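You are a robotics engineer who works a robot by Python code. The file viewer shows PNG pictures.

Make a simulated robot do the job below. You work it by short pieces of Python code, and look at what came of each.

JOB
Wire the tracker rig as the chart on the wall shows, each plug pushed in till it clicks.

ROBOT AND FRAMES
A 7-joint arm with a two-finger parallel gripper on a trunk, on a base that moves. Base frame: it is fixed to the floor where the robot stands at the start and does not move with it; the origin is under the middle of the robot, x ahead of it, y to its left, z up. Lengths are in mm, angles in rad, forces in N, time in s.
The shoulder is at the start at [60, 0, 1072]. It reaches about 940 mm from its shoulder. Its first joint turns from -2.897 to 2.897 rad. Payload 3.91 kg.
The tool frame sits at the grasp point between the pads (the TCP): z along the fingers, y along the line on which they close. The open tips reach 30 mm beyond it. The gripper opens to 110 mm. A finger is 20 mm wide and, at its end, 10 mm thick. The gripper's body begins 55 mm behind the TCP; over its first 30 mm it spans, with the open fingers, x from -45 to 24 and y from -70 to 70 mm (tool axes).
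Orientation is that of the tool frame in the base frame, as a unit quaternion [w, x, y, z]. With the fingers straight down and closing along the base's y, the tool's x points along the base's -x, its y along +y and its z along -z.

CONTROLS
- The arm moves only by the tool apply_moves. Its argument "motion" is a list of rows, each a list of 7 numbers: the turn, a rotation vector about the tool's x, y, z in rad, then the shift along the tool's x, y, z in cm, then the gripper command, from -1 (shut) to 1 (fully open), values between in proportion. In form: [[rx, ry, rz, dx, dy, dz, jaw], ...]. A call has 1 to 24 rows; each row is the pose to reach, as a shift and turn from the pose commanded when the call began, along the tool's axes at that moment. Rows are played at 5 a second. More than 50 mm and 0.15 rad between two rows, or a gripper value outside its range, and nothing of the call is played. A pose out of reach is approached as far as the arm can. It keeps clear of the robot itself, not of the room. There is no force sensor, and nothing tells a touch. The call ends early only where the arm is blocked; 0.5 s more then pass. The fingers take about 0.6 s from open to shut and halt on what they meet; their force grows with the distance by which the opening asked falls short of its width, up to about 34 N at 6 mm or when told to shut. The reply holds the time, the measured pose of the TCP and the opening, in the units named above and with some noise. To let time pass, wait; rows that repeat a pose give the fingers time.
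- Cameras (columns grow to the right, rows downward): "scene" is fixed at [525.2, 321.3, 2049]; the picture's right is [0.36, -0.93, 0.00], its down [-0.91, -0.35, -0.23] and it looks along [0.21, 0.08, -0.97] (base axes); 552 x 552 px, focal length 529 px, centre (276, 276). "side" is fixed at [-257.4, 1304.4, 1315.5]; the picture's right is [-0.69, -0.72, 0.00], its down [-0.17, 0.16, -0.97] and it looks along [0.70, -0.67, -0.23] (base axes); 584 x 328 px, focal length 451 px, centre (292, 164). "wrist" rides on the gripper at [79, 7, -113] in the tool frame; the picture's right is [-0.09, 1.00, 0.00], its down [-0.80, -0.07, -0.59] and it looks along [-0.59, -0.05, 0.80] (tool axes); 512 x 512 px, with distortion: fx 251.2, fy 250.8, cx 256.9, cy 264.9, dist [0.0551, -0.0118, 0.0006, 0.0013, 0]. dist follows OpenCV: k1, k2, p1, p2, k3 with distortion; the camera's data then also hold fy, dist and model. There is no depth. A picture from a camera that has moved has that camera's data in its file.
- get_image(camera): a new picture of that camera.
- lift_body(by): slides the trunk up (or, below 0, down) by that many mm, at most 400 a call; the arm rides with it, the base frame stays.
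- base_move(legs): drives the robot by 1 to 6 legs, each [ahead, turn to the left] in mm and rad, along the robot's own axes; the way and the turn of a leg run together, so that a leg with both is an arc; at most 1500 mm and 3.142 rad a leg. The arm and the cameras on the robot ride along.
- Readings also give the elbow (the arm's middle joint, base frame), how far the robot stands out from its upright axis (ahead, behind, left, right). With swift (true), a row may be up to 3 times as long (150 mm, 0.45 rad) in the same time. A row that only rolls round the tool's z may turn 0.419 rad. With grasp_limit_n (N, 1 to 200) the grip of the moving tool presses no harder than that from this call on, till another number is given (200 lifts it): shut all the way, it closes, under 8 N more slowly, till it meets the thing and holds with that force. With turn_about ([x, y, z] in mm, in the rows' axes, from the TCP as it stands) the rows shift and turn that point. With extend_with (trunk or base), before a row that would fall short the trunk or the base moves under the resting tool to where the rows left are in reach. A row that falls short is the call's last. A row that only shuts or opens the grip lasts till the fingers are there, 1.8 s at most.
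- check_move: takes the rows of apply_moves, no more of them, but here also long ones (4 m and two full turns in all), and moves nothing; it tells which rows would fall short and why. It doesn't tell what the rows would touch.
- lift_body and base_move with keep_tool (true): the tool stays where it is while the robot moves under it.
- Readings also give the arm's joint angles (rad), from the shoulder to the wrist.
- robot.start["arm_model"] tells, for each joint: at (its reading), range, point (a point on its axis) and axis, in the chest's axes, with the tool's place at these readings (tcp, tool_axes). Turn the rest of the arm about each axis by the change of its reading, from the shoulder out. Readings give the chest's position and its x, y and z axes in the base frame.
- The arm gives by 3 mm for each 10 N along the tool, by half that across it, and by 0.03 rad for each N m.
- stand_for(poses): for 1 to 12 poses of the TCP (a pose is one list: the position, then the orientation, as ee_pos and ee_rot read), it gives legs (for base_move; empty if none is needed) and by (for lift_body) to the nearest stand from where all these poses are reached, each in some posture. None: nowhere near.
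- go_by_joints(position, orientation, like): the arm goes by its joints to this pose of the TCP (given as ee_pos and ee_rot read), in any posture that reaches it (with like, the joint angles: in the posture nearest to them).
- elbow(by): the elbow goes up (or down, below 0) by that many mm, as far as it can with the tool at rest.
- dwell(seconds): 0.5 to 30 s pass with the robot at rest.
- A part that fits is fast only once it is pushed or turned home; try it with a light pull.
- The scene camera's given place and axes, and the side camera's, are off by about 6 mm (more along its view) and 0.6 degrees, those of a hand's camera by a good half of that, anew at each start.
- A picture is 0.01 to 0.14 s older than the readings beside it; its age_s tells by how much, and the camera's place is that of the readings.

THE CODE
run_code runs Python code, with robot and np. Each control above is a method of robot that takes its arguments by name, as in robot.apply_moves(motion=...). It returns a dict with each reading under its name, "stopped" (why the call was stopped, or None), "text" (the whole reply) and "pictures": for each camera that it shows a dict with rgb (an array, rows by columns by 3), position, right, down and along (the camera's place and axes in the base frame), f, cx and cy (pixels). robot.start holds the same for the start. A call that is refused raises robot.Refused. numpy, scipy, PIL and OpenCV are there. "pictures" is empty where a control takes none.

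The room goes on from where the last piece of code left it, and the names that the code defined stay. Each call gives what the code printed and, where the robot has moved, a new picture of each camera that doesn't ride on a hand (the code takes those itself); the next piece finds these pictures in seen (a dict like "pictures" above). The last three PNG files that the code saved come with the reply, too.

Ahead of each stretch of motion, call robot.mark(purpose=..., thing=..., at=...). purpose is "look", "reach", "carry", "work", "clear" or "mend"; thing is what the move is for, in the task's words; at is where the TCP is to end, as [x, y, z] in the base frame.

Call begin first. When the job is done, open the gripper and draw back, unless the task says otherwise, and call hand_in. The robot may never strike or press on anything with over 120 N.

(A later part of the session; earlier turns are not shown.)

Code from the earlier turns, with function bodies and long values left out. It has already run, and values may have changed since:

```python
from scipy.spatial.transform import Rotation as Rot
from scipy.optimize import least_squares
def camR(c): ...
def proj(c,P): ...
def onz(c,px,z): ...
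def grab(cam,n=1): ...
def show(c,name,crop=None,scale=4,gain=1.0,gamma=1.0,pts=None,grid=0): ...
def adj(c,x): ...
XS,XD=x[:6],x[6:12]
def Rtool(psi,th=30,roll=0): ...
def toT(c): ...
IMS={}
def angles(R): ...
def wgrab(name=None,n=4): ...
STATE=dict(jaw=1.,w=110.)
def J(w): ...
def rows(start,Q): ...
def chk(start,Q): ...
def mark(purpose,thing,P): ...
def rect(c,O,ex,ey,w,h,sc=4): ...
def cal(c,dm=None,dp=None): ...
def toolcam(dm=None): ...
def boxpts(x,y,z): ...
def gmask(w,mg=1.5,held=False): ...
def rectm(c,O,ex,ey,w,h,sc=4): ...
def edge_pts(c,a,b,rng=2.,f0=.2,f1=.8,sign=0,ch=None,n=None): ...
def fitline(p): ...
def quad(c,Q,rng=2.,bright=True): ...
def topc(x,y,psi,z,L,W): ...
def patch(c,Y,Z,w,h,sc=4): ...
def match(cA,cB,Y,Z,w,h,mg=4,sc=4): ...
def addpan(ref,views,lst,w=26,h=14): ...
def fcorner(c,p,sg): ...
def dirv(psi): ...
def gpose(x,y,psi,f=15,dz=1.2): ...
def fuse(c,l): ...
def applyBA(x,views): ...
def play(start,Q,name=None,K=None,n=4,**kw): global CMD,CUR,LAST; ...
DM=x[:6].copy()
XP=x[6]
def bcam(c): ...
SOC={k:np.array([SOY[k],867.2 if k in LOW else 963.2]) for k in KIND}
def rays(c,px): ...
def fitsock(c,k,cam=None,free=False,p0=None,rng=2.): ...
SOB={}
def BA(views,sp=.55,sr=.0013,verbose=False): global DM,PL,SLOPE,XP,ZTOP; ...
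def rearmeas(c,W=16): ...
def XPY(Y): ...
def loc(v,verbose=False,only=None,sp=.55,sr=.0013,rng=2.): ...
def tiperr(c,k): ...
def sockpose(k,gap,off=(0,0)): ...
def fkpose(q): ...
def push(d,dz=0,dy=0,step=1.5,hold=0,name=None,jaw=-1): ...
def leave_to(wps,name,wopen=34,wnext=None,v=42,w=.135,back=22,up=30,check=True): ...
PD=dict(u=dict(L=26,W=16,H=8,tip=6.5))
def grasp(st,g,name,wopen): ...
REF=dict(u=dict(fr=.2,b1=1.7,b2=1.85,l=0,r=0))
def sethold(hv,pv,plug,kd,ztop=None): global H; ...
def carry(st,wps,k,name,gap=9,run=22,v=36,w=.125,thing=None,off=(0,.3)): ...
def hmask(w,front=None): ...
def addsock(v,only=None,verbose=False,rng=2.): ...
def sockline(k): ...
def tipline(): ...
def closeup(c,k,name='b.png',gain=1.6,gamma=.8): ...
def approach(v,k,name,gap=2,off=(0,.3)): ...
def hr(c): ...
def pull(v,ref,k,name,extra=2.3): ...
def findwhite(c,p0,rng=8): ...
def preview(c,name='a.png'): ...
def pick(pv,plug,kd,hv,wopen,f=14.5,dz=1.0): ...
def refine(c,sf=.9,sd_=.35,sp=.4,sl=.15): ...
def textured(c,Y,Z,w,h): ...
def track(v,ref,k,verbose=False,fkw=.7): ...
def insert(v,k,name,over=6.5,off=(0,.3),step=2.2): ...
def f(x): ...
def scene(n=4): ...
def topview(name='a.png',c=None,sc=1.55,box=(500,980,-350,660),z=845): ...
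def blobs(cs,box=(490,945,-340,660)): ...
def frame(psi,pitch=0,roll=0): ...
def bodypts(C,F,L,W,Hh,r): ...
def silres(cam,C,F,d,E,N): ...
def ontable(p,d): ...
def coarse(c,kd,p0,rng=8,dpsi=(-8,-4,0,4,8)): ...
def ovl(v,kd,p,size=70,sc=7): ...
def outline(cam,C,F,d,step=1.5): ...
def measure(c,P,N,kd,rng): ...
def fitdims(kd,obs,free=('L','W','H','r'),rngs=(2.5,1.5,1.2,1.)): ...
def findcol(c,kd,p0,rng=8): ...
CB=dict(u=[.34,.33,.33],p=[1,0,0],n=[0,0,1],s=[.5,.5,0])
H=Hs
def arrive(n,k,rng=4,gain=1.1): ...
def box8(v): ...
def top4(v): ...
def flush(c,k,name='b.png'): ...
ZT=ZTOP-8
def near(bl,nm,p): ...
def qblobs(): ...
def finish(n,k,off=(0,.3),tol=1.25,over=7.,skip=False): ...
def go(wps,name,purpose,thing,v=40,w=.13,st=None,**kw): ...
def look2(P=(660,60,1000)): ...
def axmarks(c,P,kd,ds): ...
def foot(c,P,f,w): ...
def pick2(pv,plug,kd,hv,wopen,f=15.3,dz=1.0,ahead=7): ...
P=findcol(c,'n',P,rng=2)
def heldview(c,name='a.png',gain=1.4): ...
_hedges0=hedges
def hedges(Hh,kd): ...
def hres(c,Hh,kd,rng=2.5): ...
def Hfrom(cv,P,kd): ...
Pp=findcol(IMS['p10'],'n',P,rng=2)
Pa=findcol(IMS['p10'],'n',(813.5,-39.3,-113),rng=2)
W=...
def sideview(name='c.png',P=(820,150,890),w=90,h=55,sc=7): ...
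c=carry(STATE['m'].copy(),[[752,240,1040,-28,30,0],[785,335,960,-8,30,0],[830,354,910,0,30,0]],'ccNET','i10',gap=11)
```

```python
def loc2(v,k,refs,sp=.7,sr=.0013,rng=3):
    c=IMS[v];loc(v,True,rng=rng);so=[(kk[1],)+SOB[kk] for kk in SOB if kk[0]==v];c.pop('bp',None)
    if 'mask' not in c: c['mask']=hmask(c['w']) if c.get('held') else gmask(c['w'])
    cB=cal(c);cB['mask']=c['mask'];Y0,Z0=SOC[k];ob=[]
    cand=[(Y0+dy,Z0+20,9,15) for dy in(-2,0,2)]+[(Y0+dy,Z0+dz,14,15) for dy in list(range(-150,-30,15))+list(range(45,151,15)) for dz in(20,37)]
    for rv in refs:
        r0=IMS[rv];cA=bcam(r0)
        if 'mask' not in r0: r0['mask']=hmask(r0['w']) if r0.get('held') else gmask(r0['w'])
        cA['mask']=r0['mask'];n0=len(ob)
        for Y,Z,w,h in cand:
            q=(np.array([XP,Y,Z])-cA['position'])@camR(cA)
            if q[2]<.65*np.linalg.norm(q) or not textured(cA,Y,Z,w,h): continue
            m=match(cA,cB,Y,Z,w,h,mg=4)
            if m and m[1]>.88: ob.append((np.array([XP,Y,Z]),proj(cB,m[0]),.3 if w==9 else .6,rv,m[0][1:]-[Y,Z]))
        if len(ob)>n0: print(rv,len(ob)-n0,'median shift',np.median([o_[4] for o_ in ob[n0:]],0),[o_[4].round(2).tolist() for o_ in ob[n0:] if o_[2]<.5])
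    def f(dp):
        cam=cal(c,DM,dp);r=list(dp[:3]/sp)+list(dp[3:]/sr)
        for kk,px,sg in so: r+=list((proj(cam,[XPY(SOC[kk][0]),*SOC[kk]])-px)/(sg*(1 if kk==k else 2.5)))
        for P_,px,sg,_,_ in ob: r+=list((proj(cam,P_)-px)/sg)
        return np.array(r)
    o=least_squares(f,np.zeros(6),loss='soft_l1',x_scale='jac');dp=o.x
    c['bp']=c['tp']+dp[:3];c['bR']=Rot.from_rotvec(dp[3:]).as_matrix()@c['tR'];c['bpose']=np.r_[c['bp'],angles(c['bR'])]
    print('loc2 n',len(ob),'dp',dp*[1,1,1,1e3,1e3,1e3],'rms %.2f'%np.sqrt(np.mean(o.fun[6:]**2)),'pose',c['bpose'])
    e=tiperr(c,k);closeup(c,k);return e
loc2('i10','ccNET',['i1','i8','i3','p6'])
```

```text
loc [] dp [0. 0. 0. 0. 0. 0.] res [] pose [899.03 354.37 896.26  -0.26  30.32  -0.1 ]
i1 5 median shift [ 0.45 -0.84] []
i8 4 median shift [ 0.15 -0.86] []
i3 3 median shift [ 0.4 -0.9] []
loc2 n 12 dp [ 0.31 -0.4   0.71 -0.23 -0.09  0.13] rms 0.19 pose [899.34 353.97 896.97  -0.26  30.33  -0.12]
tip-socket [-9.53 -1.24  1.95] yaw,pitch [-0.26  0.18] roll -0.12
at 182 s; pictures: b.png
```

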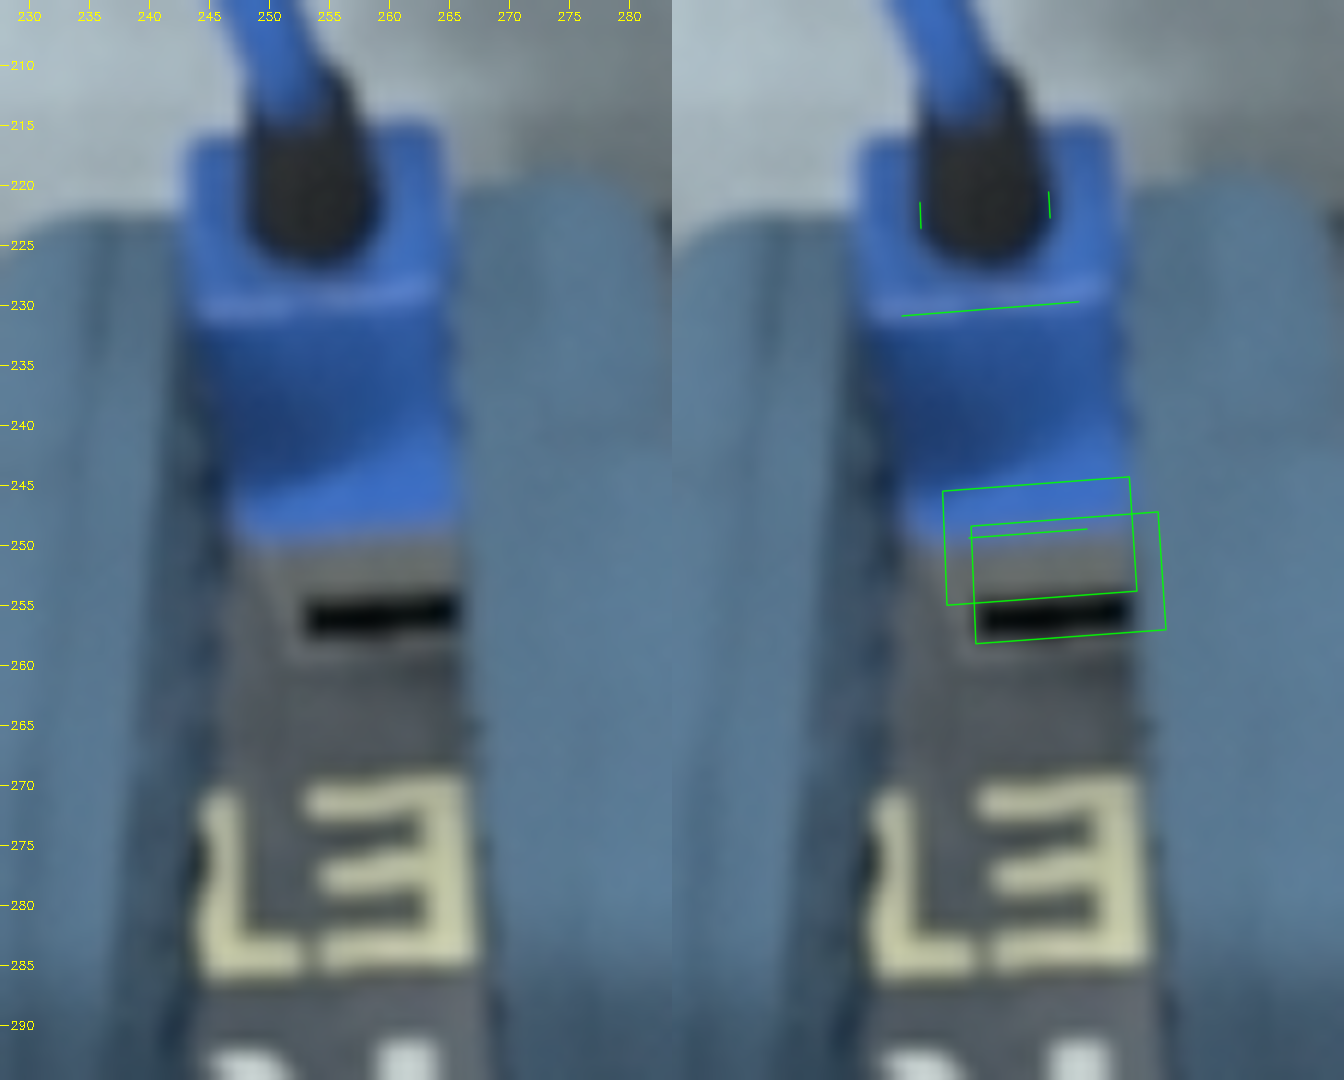

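```python
finish(10,'ccNET',off=(0.1,.2))
```

```text
t 183.2 n 3 cmd [905.95 355.13 895.35  -0.07  30.14   0.  ] err [-0.81 -0.98 -0.95 -0.18  0.18 -0.04] w 12.8 q [-0.6   0.81 -0.34  1.67  0.18  0.2   0.24] trunk 93.0
track n 12 centre 1 dp [0.59 0.   0.43] maxres 0.3 pose [905.73 354.15 894.83  -0.27  30.39  -0.09]
tip-socket [-3.11 -1.06 -0.14] yaw,pitch [-0.27  0.25] roll -0.09
t 185.6 n 11 cmd [927.45 355.13 895.35  -0.07  30.14   0.  ] err [-7.2   0.09 -0.46  0.14 -0.7   0.23] w 12.8 q [-0.56  0.83 -0.31  1.59  0.18  0.26  0.23] trunk 93.0
track n 11 centre 0 dp [ 0.02 -0.1   0.94] maxres 0.9 pose [920.27 355.12 895.83   0.05  29.44   0.17]
tip-socket [10.98  0.25  0.21] yaw,pitch [ 0.05 -0.71] roll 0.17
hold {'fr': 0.5, 'rl': -1.55, 'l': 0.1, 'r': 0.1}
depth measure 11.43 of 11.5
t 186.6 n 4 cmd [917.47 355.13 895.35  -0.07  30.14   0.  ] err [ 2.41  0.08 -0.51  0.18  0.23  0.24] w 12.8 q [-0.57  0.82 -0.32  1.62  0.18  0.23  0.23] trunk 93.0
track n 11 centre 0 dp [-0.09 -0.21  0.42] maxres 0.6 pose [919.78 355.   895.26   0.11  30.45   0.31]
tip-socket [10.97  0.24  0.32] yaw,pitch [0.11 0.3 ] roll 0.31
hold {'fr': 0.5, 'rl': -1.55, 'l': -0.0, 'r': 0.0}
HOLDS
at 187 s; pictures: scene, side, b.png
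```

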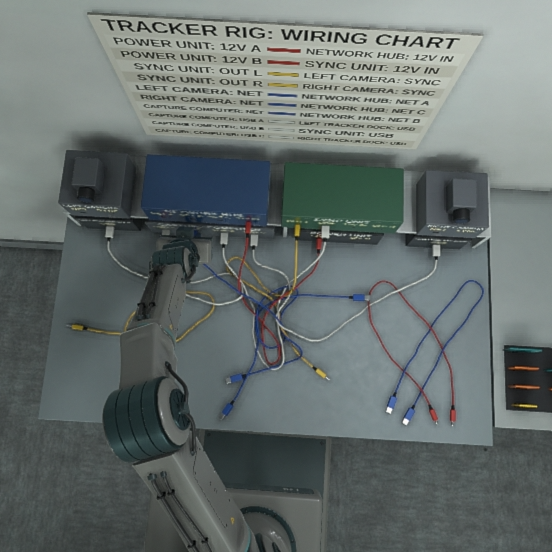

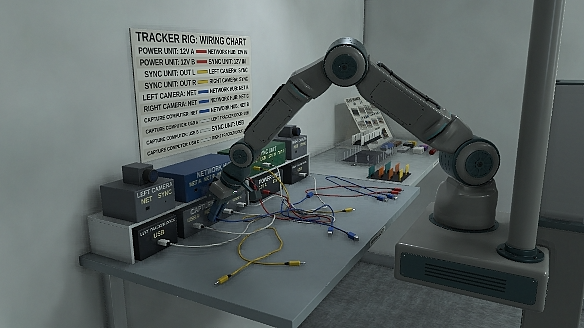

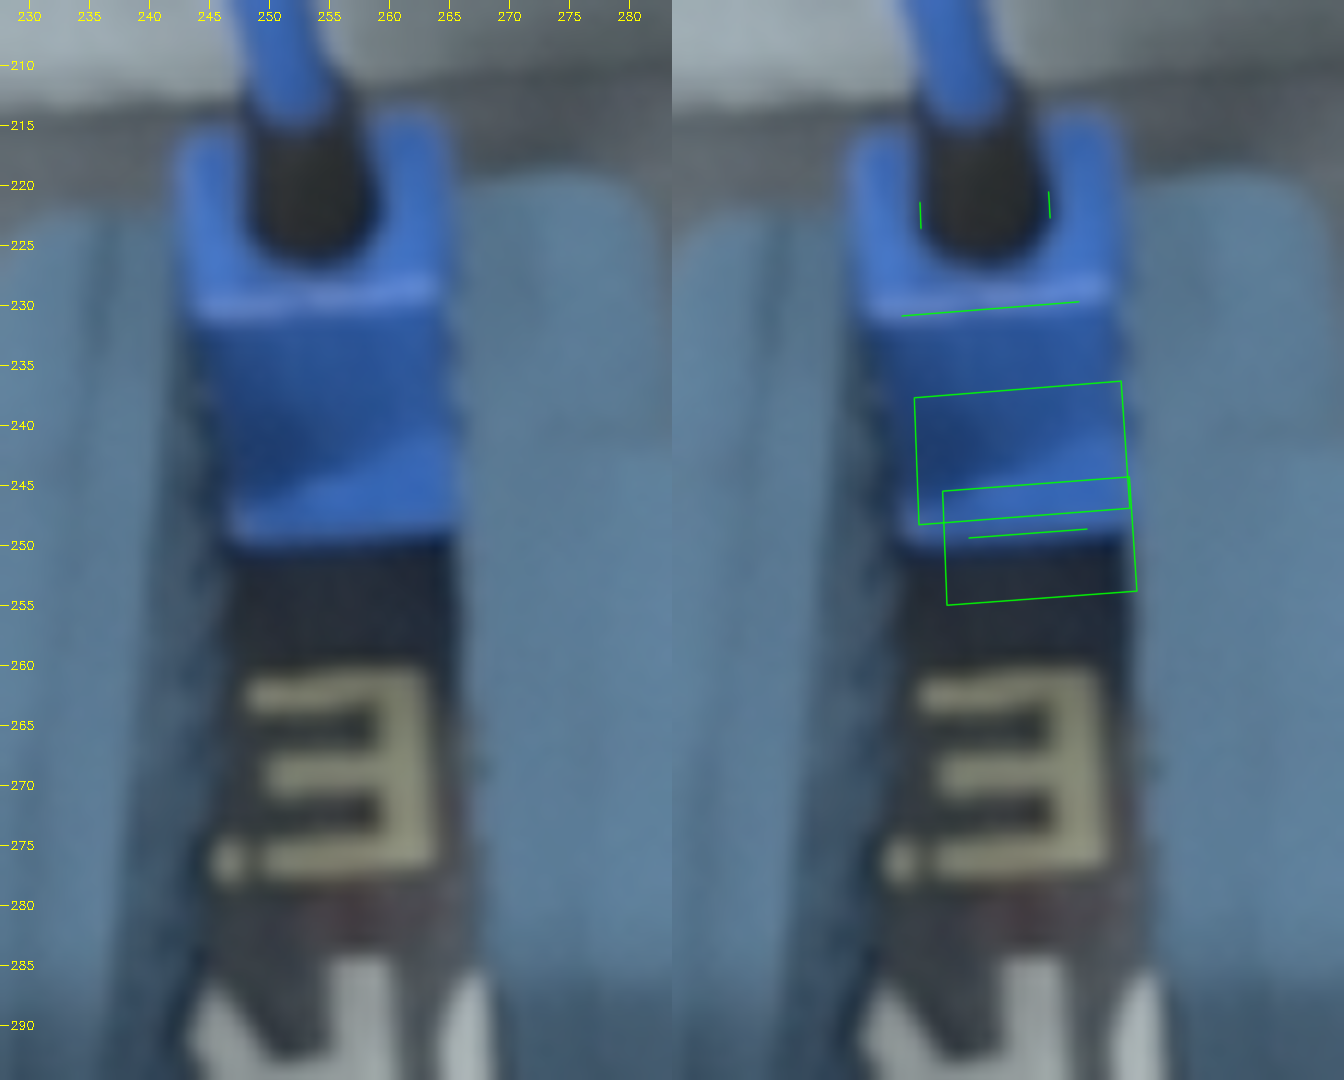

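```python
bl=qblobs() if False else blobs(scene())
p=near(bl,'blue',[818,-33,-92]);print(p)
g=gpose(*p,f=15,dz=40)
STATE.update(next='blue plug',sock=None)
c=leave_to([[815,300,1010,-15,30,0],[795,100,1030,-65,30,0],[812,-12,970,-90,30,0],g],'p11',wopen=28,wnext=28,v=45)
def pre(n,kd,p,w=26,f=15.3):
    v='p%s'%n;c=IMS[v];loc(v,True,rng=4)
    P=findcol(c,kd,p);c['ovl']+=foot(c,P,f,w);u=proj(bcam(c),ontable(P,PD[kd])[0])
    show(c,'a.png',(0,0,512,320),2.5,gain=1.1);show(c,'b.png',(u[0]-55,u[1]-45,u[0]+55,u[1]+45),8,gain=1.2,pts=c['ovl']);return P
P=pre(11,'n',p)
```

```text
red [936.7  64.2] axis 177 area 198
red [714.1 603.3] axis 86 area 154
red [642.8  48.4] axis 55 area 210
red [ 567.8 -244.5] axis 178 area 285
red [ 566.7 -202. ] axis 24 area 276
yel [714.2 603.3] axis 85 area 202
yel [642.9  48.6] axis 55 area 245
blue [818.5 -31.7] axis 91 area 386
blue [621.7 235.1] axis 108 area 313
blue [ 589.1 -111.2] axis 160 area 342
blue [ 565.8 -149.8] axis 151 area 338
blue [553.5 250.1] axis 147 area 288
white [ 934.8 -211.8] axis 109 area 176
[818.51 -31.68 -88.5 ]
t 191.4 n 17 cmd [818.12 -16.69 911.8  -88.5   30.     0.  ] err [ 2.31 -1.58 -1.42  0.39 -0.3  -0.22] w 27.7 q [-0.49  0.99 -0.96  1.71  0.42  0.65  1.06] trunk 93.0
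   pwB [-1.25 -0.4 ] rms 2.4 con 76 frac 1.00 sc 1.33
loc ['pwB'] dp [ 0.38  0.48 -0.11  0.09  0.    0.27] res [ 0.17 -0.16] pose [820.81 -17.79 910.27 -88.1   29.7   -0.22]
n plug [818.12 -35.46 -89.79] rms 0.42 n 57
at 191 s; pictures: scene, side, a.png, b.png
```

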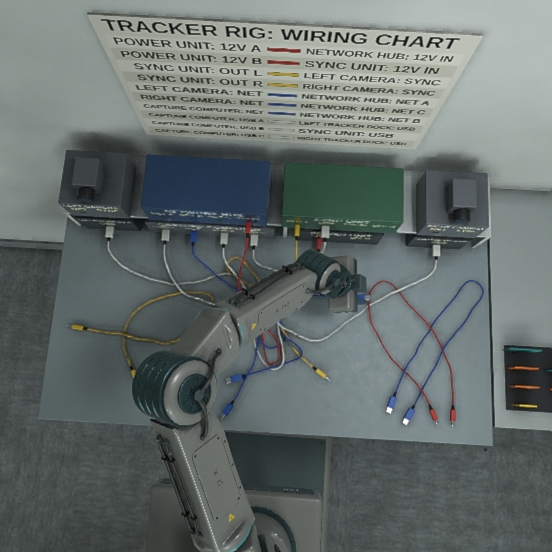

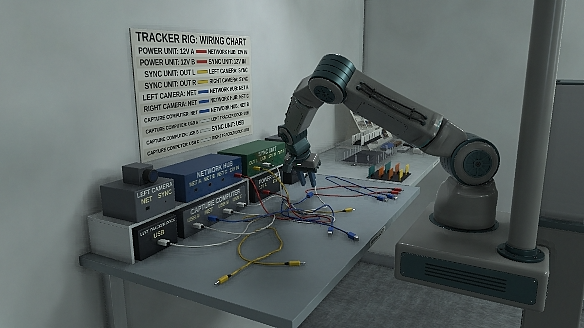

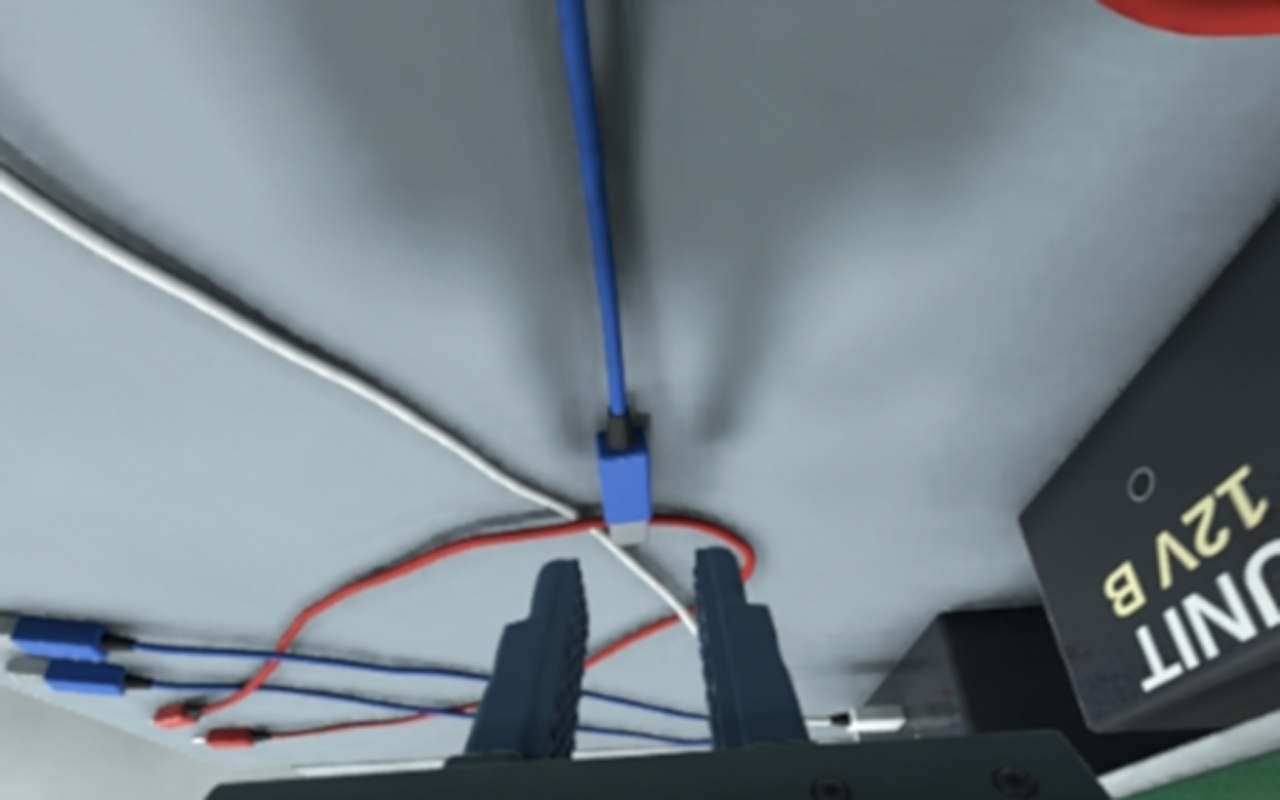

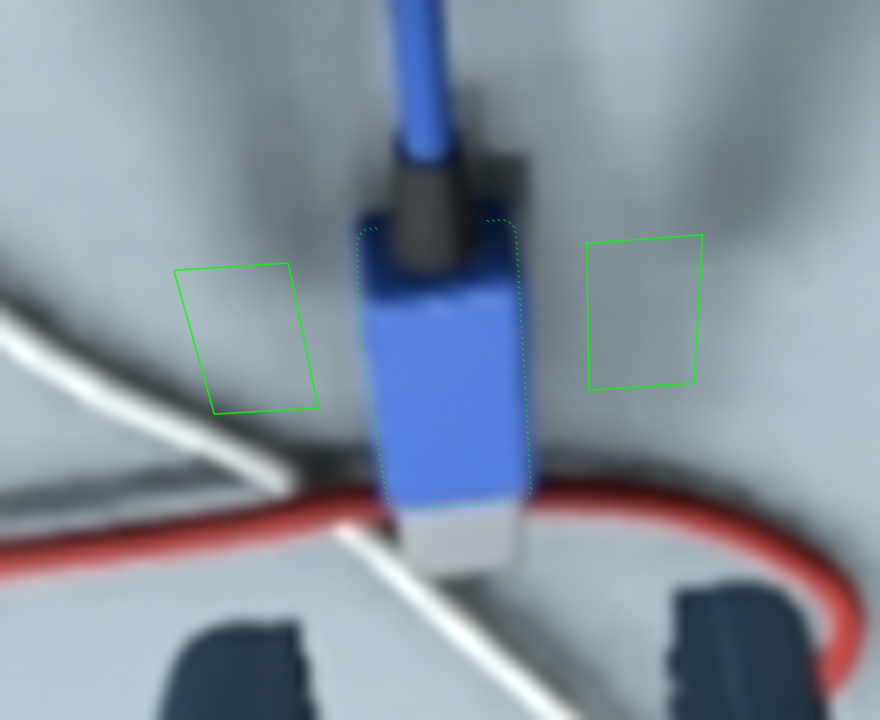

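```python
def fit6(cs,kd,p0,pitch0=8,zfree=.3,scn=None,verbose=True):
    d=PD[kd]
    def mk(v):
        F=frame(v[2],v[3],v[4]);B=bodypts(np.zeros(3),F,d['L'],d['W'],d['H'],d['r']);return np.array([v[0],v[1],ZT-B[:,2].min()+v[5]]),F
    v=np.r_[p0,pitch0,0,0]
    for rg in(3,2,1.2,1.):
        M=[];R_=[]
        for c in cs:
            cam=bcam(c);C,F=mk(v);M.append(measure(c,*outline(cam,C,F,d),kd,rg));e=np.zeros((0,3))
            if kd=='n' and (cam['position']-C)@F[:,0]<-20:
                Rr=C-(d['L']/2-.35)*F[:,0]+(d['H']/2-.35)*F[:,2];a,b=proj(cam,np.array([Rr-5*F[:,1],Rr+5*F[:,1]]));e=edge_pts(c,a,b,rg,0,1,sign=1,ch=[0,0,1])
            R_.append(e)
        def f(v):
            C,F=mk(v);r=[v[5]/zfree,v[4]/6]
            for c,m,e in zip(cs,M,R_):
                cam=bcam(c);r+=list(silres(cam,C,F,d,*m)/.3)
                if len(e):
                    Rr=C-(d['L']/2-.35)*F[:,0]+(d['H']/2-.35)*F[:,2];a,b=proj(cam,np.array([Rr-5*F[:,1],Rr+5*F[:,1]]));t=(b-a)/np.linalg.norm(b-a);r+=list(((e[:,:2]-a)@[-t[1],t[0]]+.45)/.25)
            return np.array(r)
        o=least_squares(f,v,loss='soft_l1');v=o.x
    C,F=mk(v);cs[0]['ovl']=[np.array([q,q+.1]) for q in outline(bcam(cs[0]),C,F,d,.7)[0]]
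    if verbose: print('fit6 x,y,psi,pitch,roll,lift',v,'C',C,'rms %.2f'%(np.sqrt(np.mean(o.fun**2))*.3))
    return v,C,F
c=IMS['p11']
fit6([IMS['p10']],'n',Pp,0)
for zf in(3,.3): v6,C6,F6=fit6([c],'n',P,8,zf)
u=proj(bcam(c),C6);d=PD['n']
tipr=proj(bcam(c),np.array([C6+(d['L']/2+11.5)*F6[:,0]+4*F6[:,2]+s*5.9*F6[:,1] for s in(-1,1)]))
show(c,'b.png',(u[0]-35,u[1]-40,u[0]+35,u[1]+35),12,gain=1.2,pts=c['ovl']+[tipr])
sideview('c.png',(818,-35,850),30,20,16)
sc_=scene(8); print('scene-apparent centre',onz(sc_,proj(sc_,C6+3*F6[:,2]),ZT+9) if True else '')
```

```text
fit6 x,y,psi,pitch,roll,lift [ 767.67  -36.78 -117.32   -0.24   -0.68   -0.36] C [767.67 -36.78 846.36] rms 0.38
fit6 x,y,psi,pitch,roll,lift [817.87 -37.43 -90.48   7.74  -0.87  -4.06] C [817.87 -37.43 844.14] rms 0.37
fit6 x,y,psi,pitch,roll,lift [817.97 -36.61 -89.93   7.    -0.4   -3.24] C [817.97 -36.61 844.78] rms 0.54
scene-apparent centre [817.62 -35.93 849.8 ]
at 191 s; pictures: b.png, c.png
```

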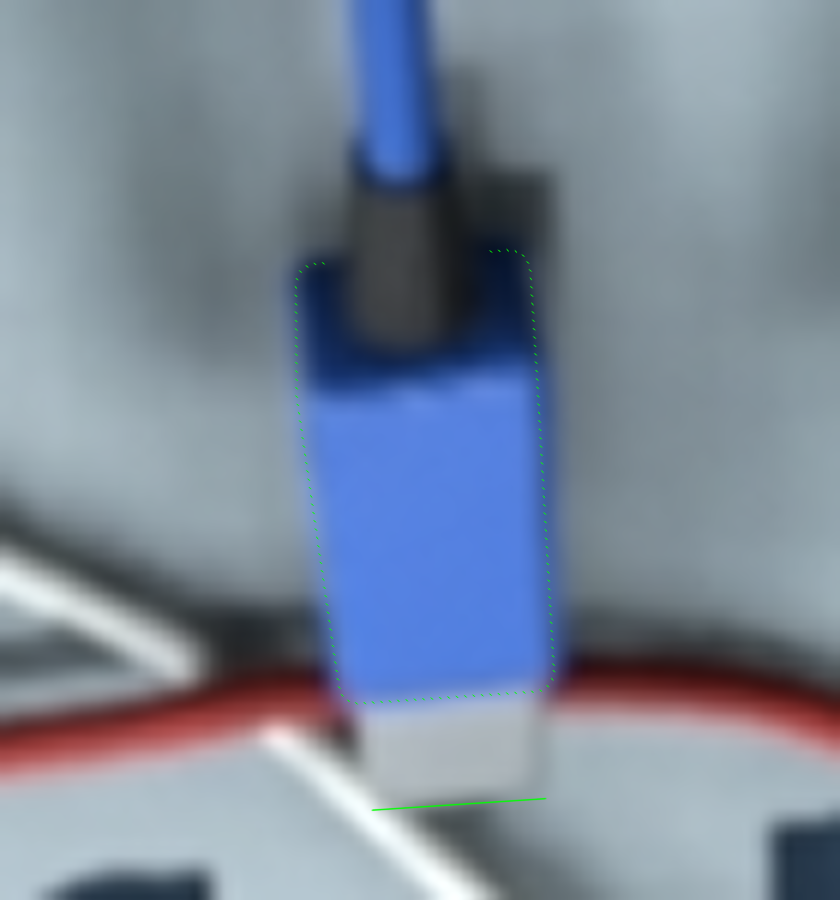

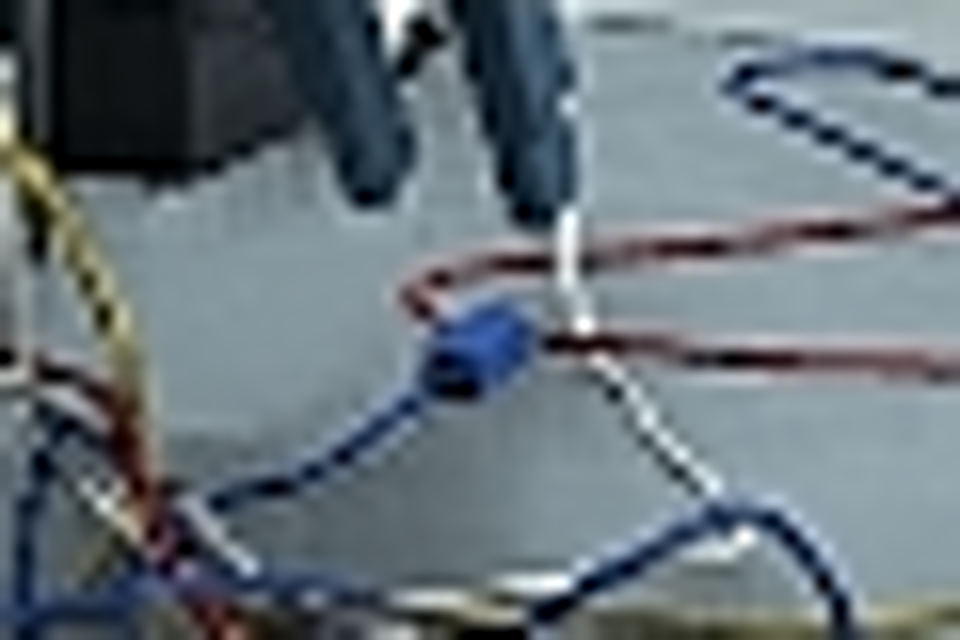

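```python
def pick3(pv,Cw,psi,pitch,kd,hv,wopen,th=None,f=15.5,dn=None,roll=0):
    global H
    d=PD[kd];dn=32-d['H']/2 if dn is None else dn;th=30+pitch if th is None else th
    F=frame(psi,th-30);p=Cw-f*F[:,0]+dn*F[:,2]
    low=p[2]-30*np.cos(np.radians(th))-10*np.sin(np.radians(th))-ZT;p[2]+=max(0,1-low)
    g=np.r_[p,psi,th,roll];st=IMS[pv]['bpose'].copy();st[3]=g[3]+(st[3]-g[3]+180)%360-180
    c=grasp(st,g,hv,wopen);q=IMS[pv]
    a=fkpose(c['q'])-fkpose(q['q']);a[3]=(a[3]+180)%360-180;a+=q['bpose'];b=c['pose'].copy();a[3]=b[3]+(a[3]-b[3]+180)%360-180
    ps=(a+b)/2;ps[3]=g[3]+(ps[3]-g[3]+180)%360-180;c['bpose']=ps;c['bp']=ps[:3];c['bR']=Rtool(*ps[3:])
    C=c['bR'].T@(Cw-c['bp']);C[1]=0;ax=c['bR'].T@frame(ps[3],pitch)[:,0];ax[1]=0;ax/=np.linalg.norm(ax)
    H=dict(C=C,ax=ax,tip=d['L']/2+d['tip'],kd=kd);print('pose',ps,'fwd %.2f'%(C@ax));hr(c);return c
c=pick3('p11',np.array([817.9,-32.5,848.3]),-90.,7.5,'n','h11',25,th=37)
heldview(c);show(c,'b.png',(0,0,512,320),2,gain=1.1)
```

```text
t 193.6 n 7 cmd [817.9  -13.92 872.42 -90.    37.     0.  ] err [-1.57  1.69  0.    0.07  0.05  0.05] w 12.9 q [-0.57  1.14 -1.01  1.72  0.42  0.58  1.19] trunk 93.0
pose [817.27 -11.95 872.75 -89.86  37.04   0.08] fwd 17.19
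hold {'fr': 0.4, 'rl': 0.25, 'l': 0.9, 'r': 0.2}
at 194 s; pictures: scene, side, a.png, b.png
```

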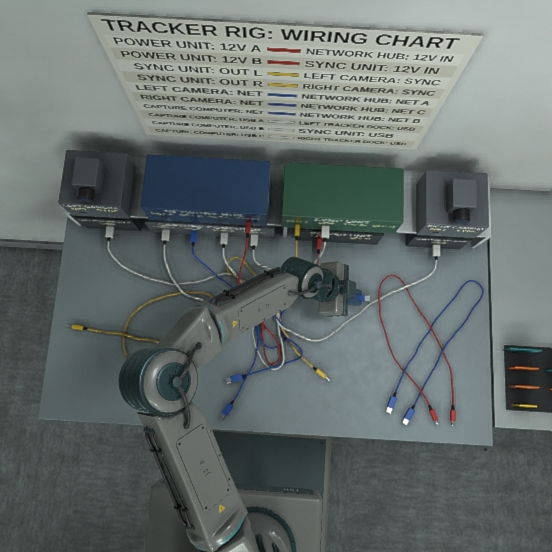

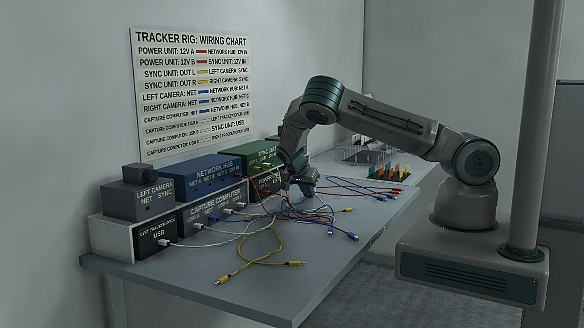

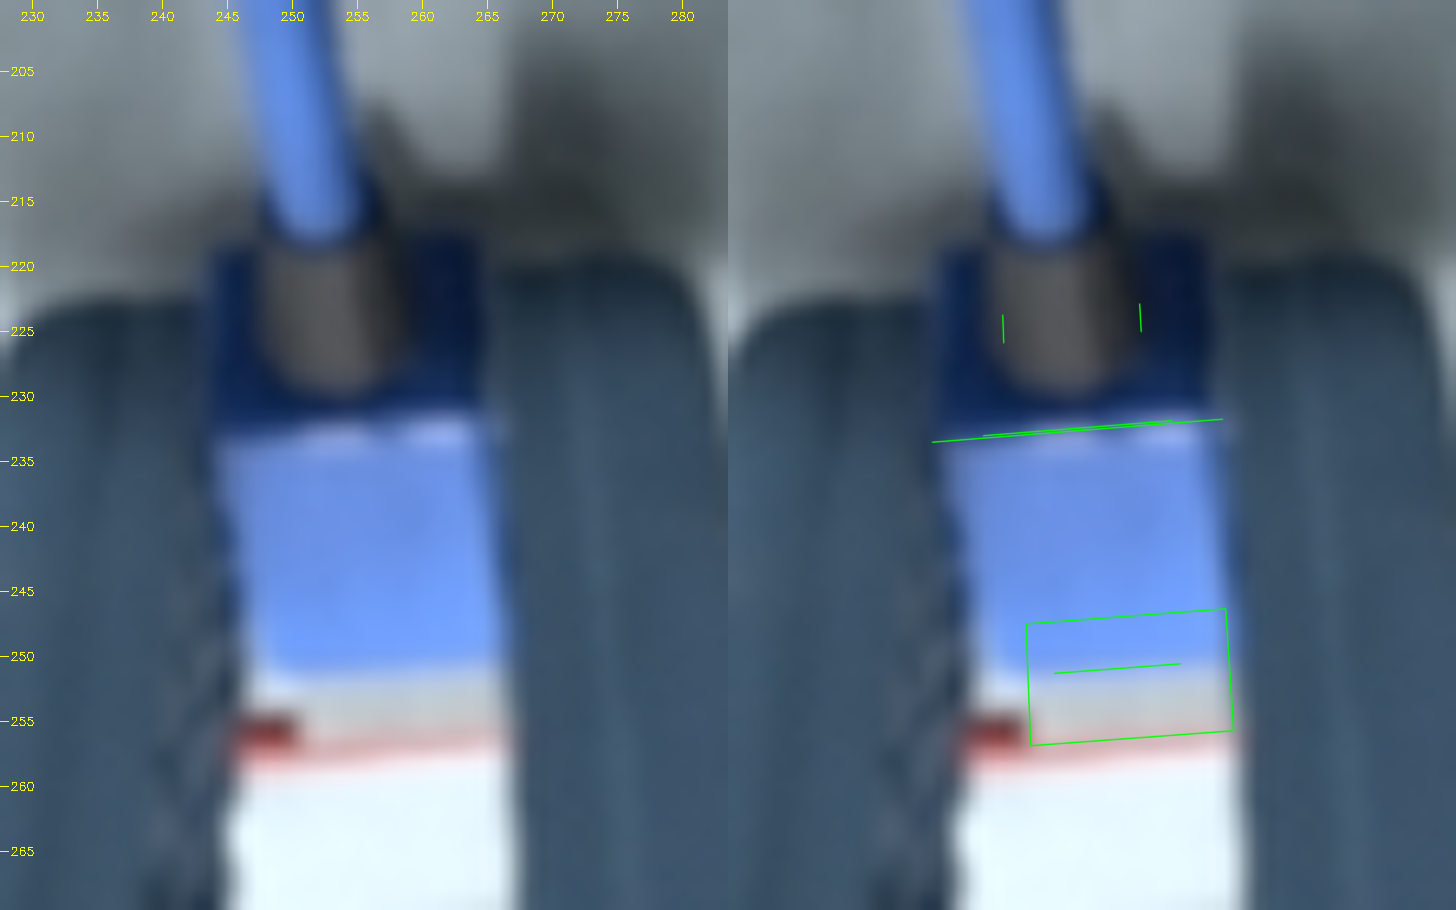

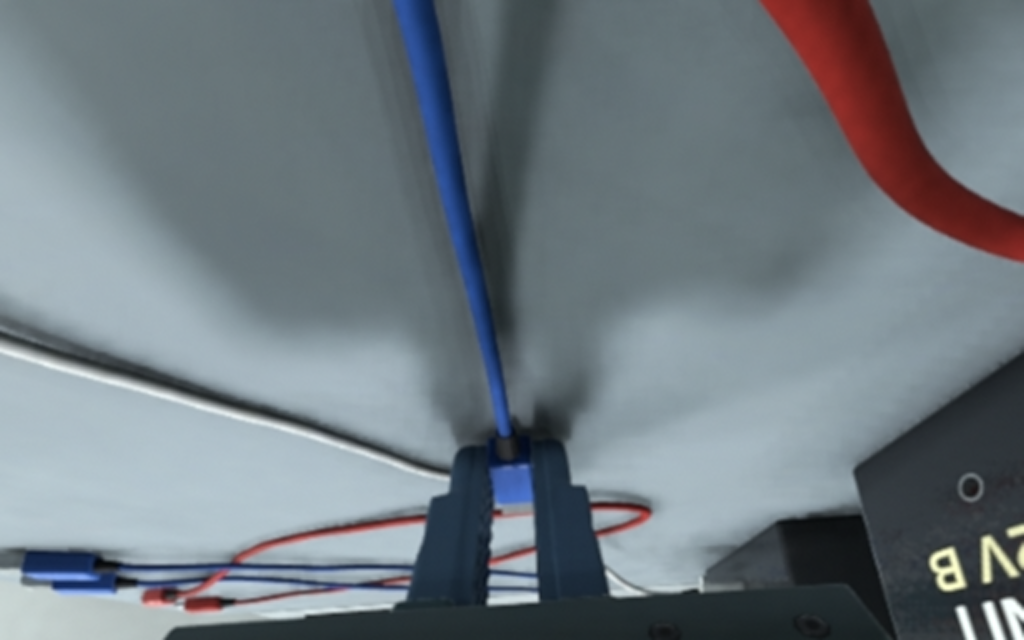

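```python
refine(c,sd_=.5,sp=1.)
def arrive2(n,k,refs=None,rng=4,gain=1.1):
    v='i%s'%n;c=IMS[v]
    if H['kd']=='n':
        hr(c)
    else: refine(c)
    c.pop('mask',None)
    if refs: e=loc2(v,k,refs)
    else: loc(v,True,rng=rng);e=tiperr(c,k);closeup(c,k)
    show(c,'a.png',(0,0,512,330),2.5,gain=gain);return e
c=carry(IMS['h11']['bpose'],[[815,-16,930,-90,34,0],[788,20,1015,-72,30,0],[778,170,1050,-32,30,0],[815,325,1015,-4,30,0]],'hubB','i11',gap=12,thing='blue plug to NETWORK HUB NET B')
e=arrive2(11,'hubB');topview('c.png')
```

```text
refine fwd,up,pitch,lat [ 0.07  0.21  0.2  -0.09]
hold {'fr': -0.0, 'rl': 0.05, 'l': 0.7, 'r': 0.0}
t 198.0 n 21 cmd [894.41 345.35 991.29  -0.07  29.34   0.  ] err [ 0.77  0.21 -0.56 -0.08  0.21 -0.16] w 12.8 q [-0.66  0.63 -0.43  1.67  0.2   0.39  0.19] trunk 93.0
elbow [379.5, 448.0, 1356.9]
hold {'fr': 0.4, 'rl': -1.75, 'l': 0.0, 'r': 0.0}
   hubA [ 0.13 -0.38] rms 3.7 con 84 frac 1.00 sc 1.16
   hubC [ 0.04 -0.45] rms 5.3 con 107 frac 1.00 sc 1.12
loc ['hubA', 'hubC'] dp [ 0.25 -0.1   0.35 -0.02 -0.12 -0.03] res [-0.13  0.15  0.08  0.15] pose [895.43 345.46 991.08  -0.15  29.56  -0.16]
tip-socket [-10.88  -0.03   0.25] yaw,pitch [-0.15  0.22] roll -0.16
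at 198 s; pictures: scene, side, b.png, a.png, c.png
```

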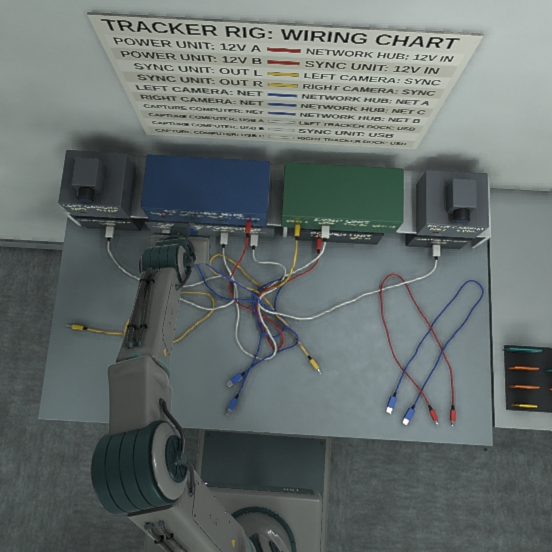

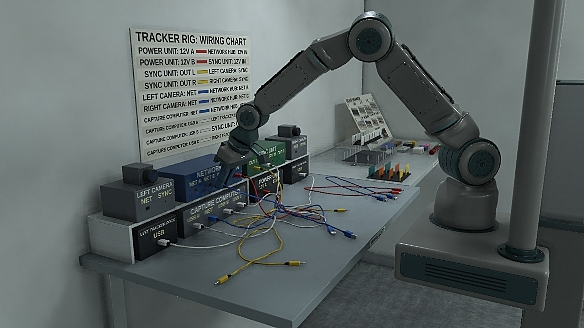

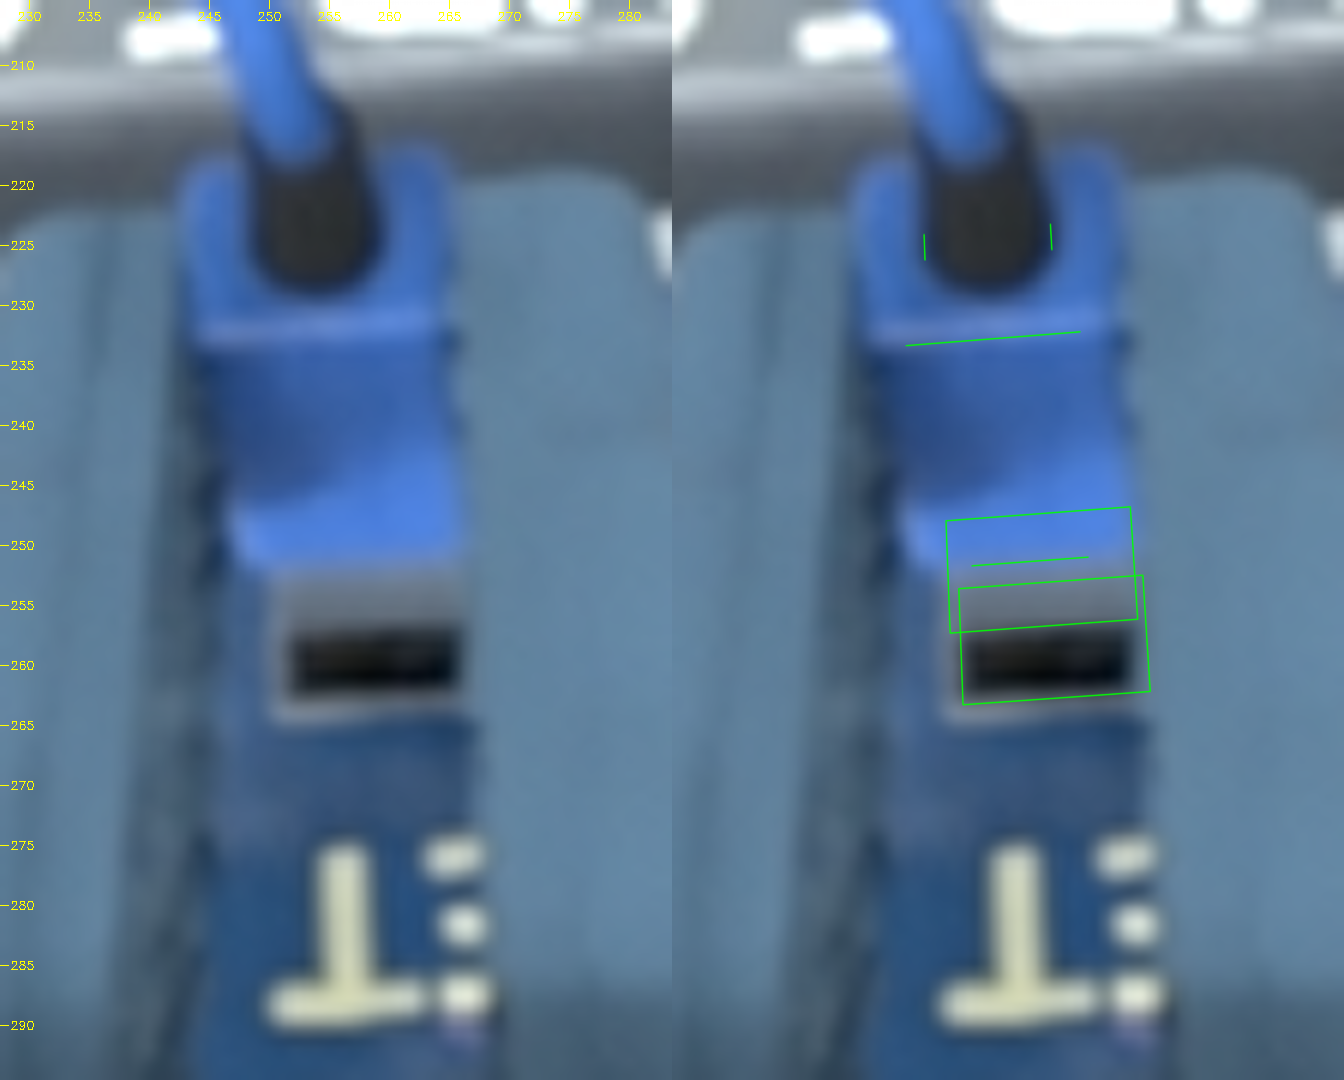

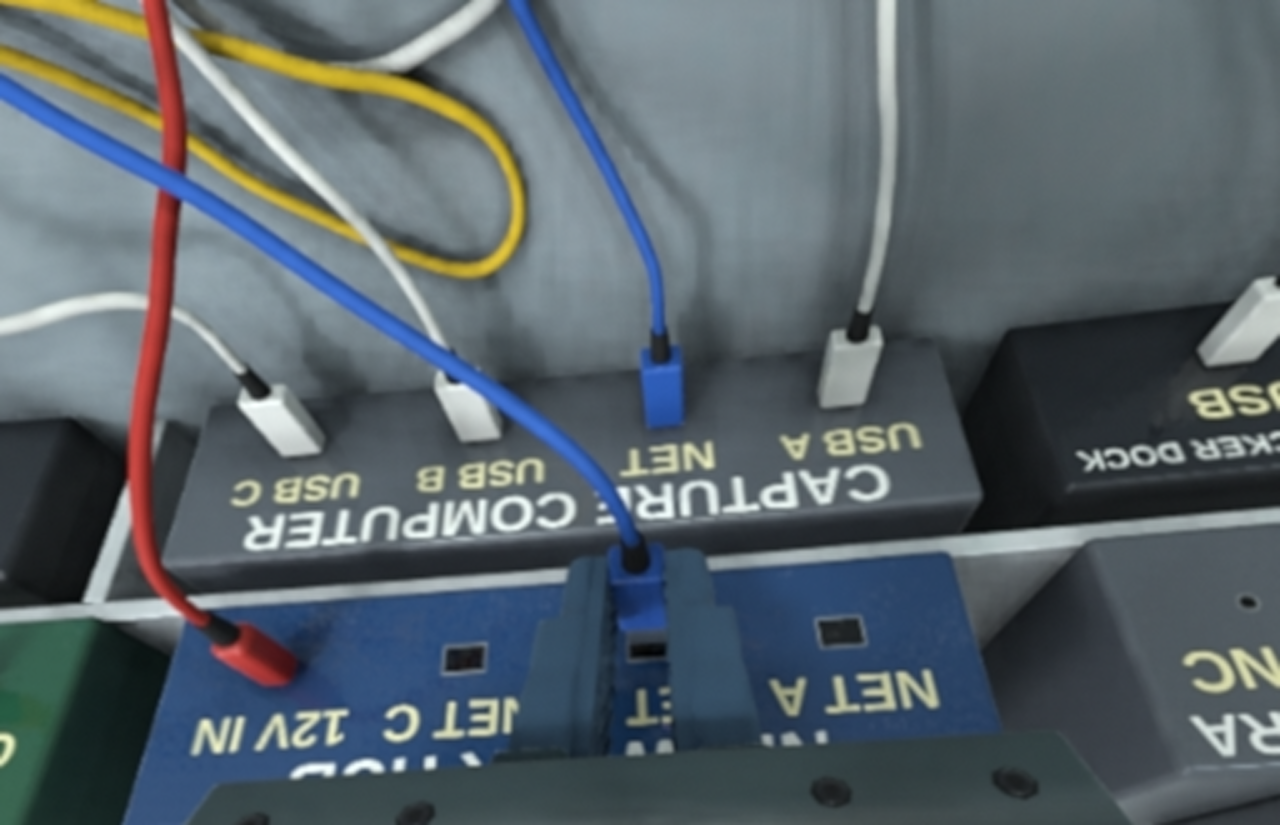

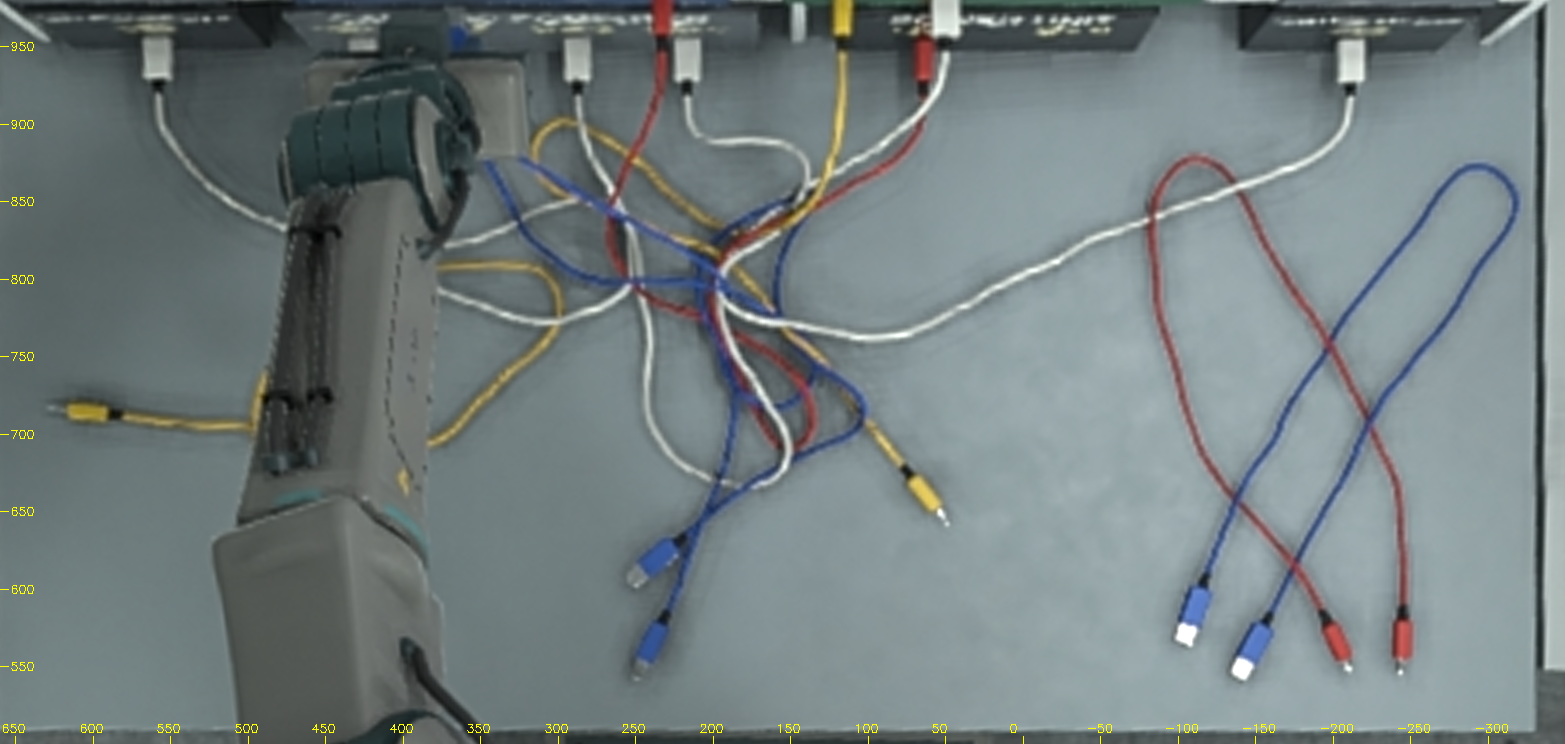

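```python
finish(11,'hubB',off=(0.1,.2))
for v in ('i7','i8','i11','p7','p6','p4'):
    for k in ('lcSYNC','lcNET'):
        try:
            r=fitsock(IMS[v],k,rng=4)
            if r: print(v,k,r['yz'],round(r['rms'],1),round(r['con']),round(r['sc'],2))
        except Exception as e: print(v,k,e)
```

```text
t 199.2 n 3 cmd [903.41 345.45 991.19  -0.07  29.34   0.  ] err [ 0.1  -0.65 -1.02 -0.07  0.07  0.31] w 12.8 q [-0.63  0.65 -0.41  1.65  0.2   0.4   0.18] trunk 93.0
track n 11 centre 1 dp [ 0.31 -0.63  0.11] maxres 0.5 pose [903.82 344.17 990.28  -0.1   29.44   0.27]
tip-socket [-2.54 -1.08 -0.64] yaw,pitch [-0.1   0.11] roll 0.27
t 201.6 n 11 cmd [924.91 345.45 991.19  -0.07  29.34   0.  ] err [-6.14 -0.17  0.66 -0.15 -1.32 -0.45] w 12.8 q [-0.61  0.69 -0.41  1.56  0.2   0.48  0.18] trunk 93.0
track n 10 centre 1 dp [ 0.18  0.34 -0.25] maxres 0.6 pose [918.95 345.62 991.6   -0.21  27.99  -0.45]
tip-socket [11.9  -0.05 -0.36] yaw,pitch [-0.22 -1.35] roll -0.45
hold {'fr': 0.4, 'rl': -1.65, 'l': 0.1, 'r': -0.1}
depth measure 11.13 of 11.5
t 203.0 n 3 cmd [916.15 345.45 991.19  -0.07  29.34   0.  ] err [ 2.75 -0.06 -0.48 -0.22 -0.51 -0.31] w 12.8 q [-0.62  0.68 -0.41  1.58  0.2   0.45  0.18] trunk 93.0
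track n 10 centre 1 dp [-0.31  0.22  0.42] maxres 0.6 pose [918.58 345.61 991.13  -0.27  28.84  -0.32]
tip-socket [11.94 -0.04 -0.22] yaw,pitch [-0.27 -0.49] roll -0.32
hold {'fr': 0.4, 'rl': -1.75, 'l': -0.0, 'r': -0.1}
HOLDS
at 203 s; pictures: scene, side, b.png
```

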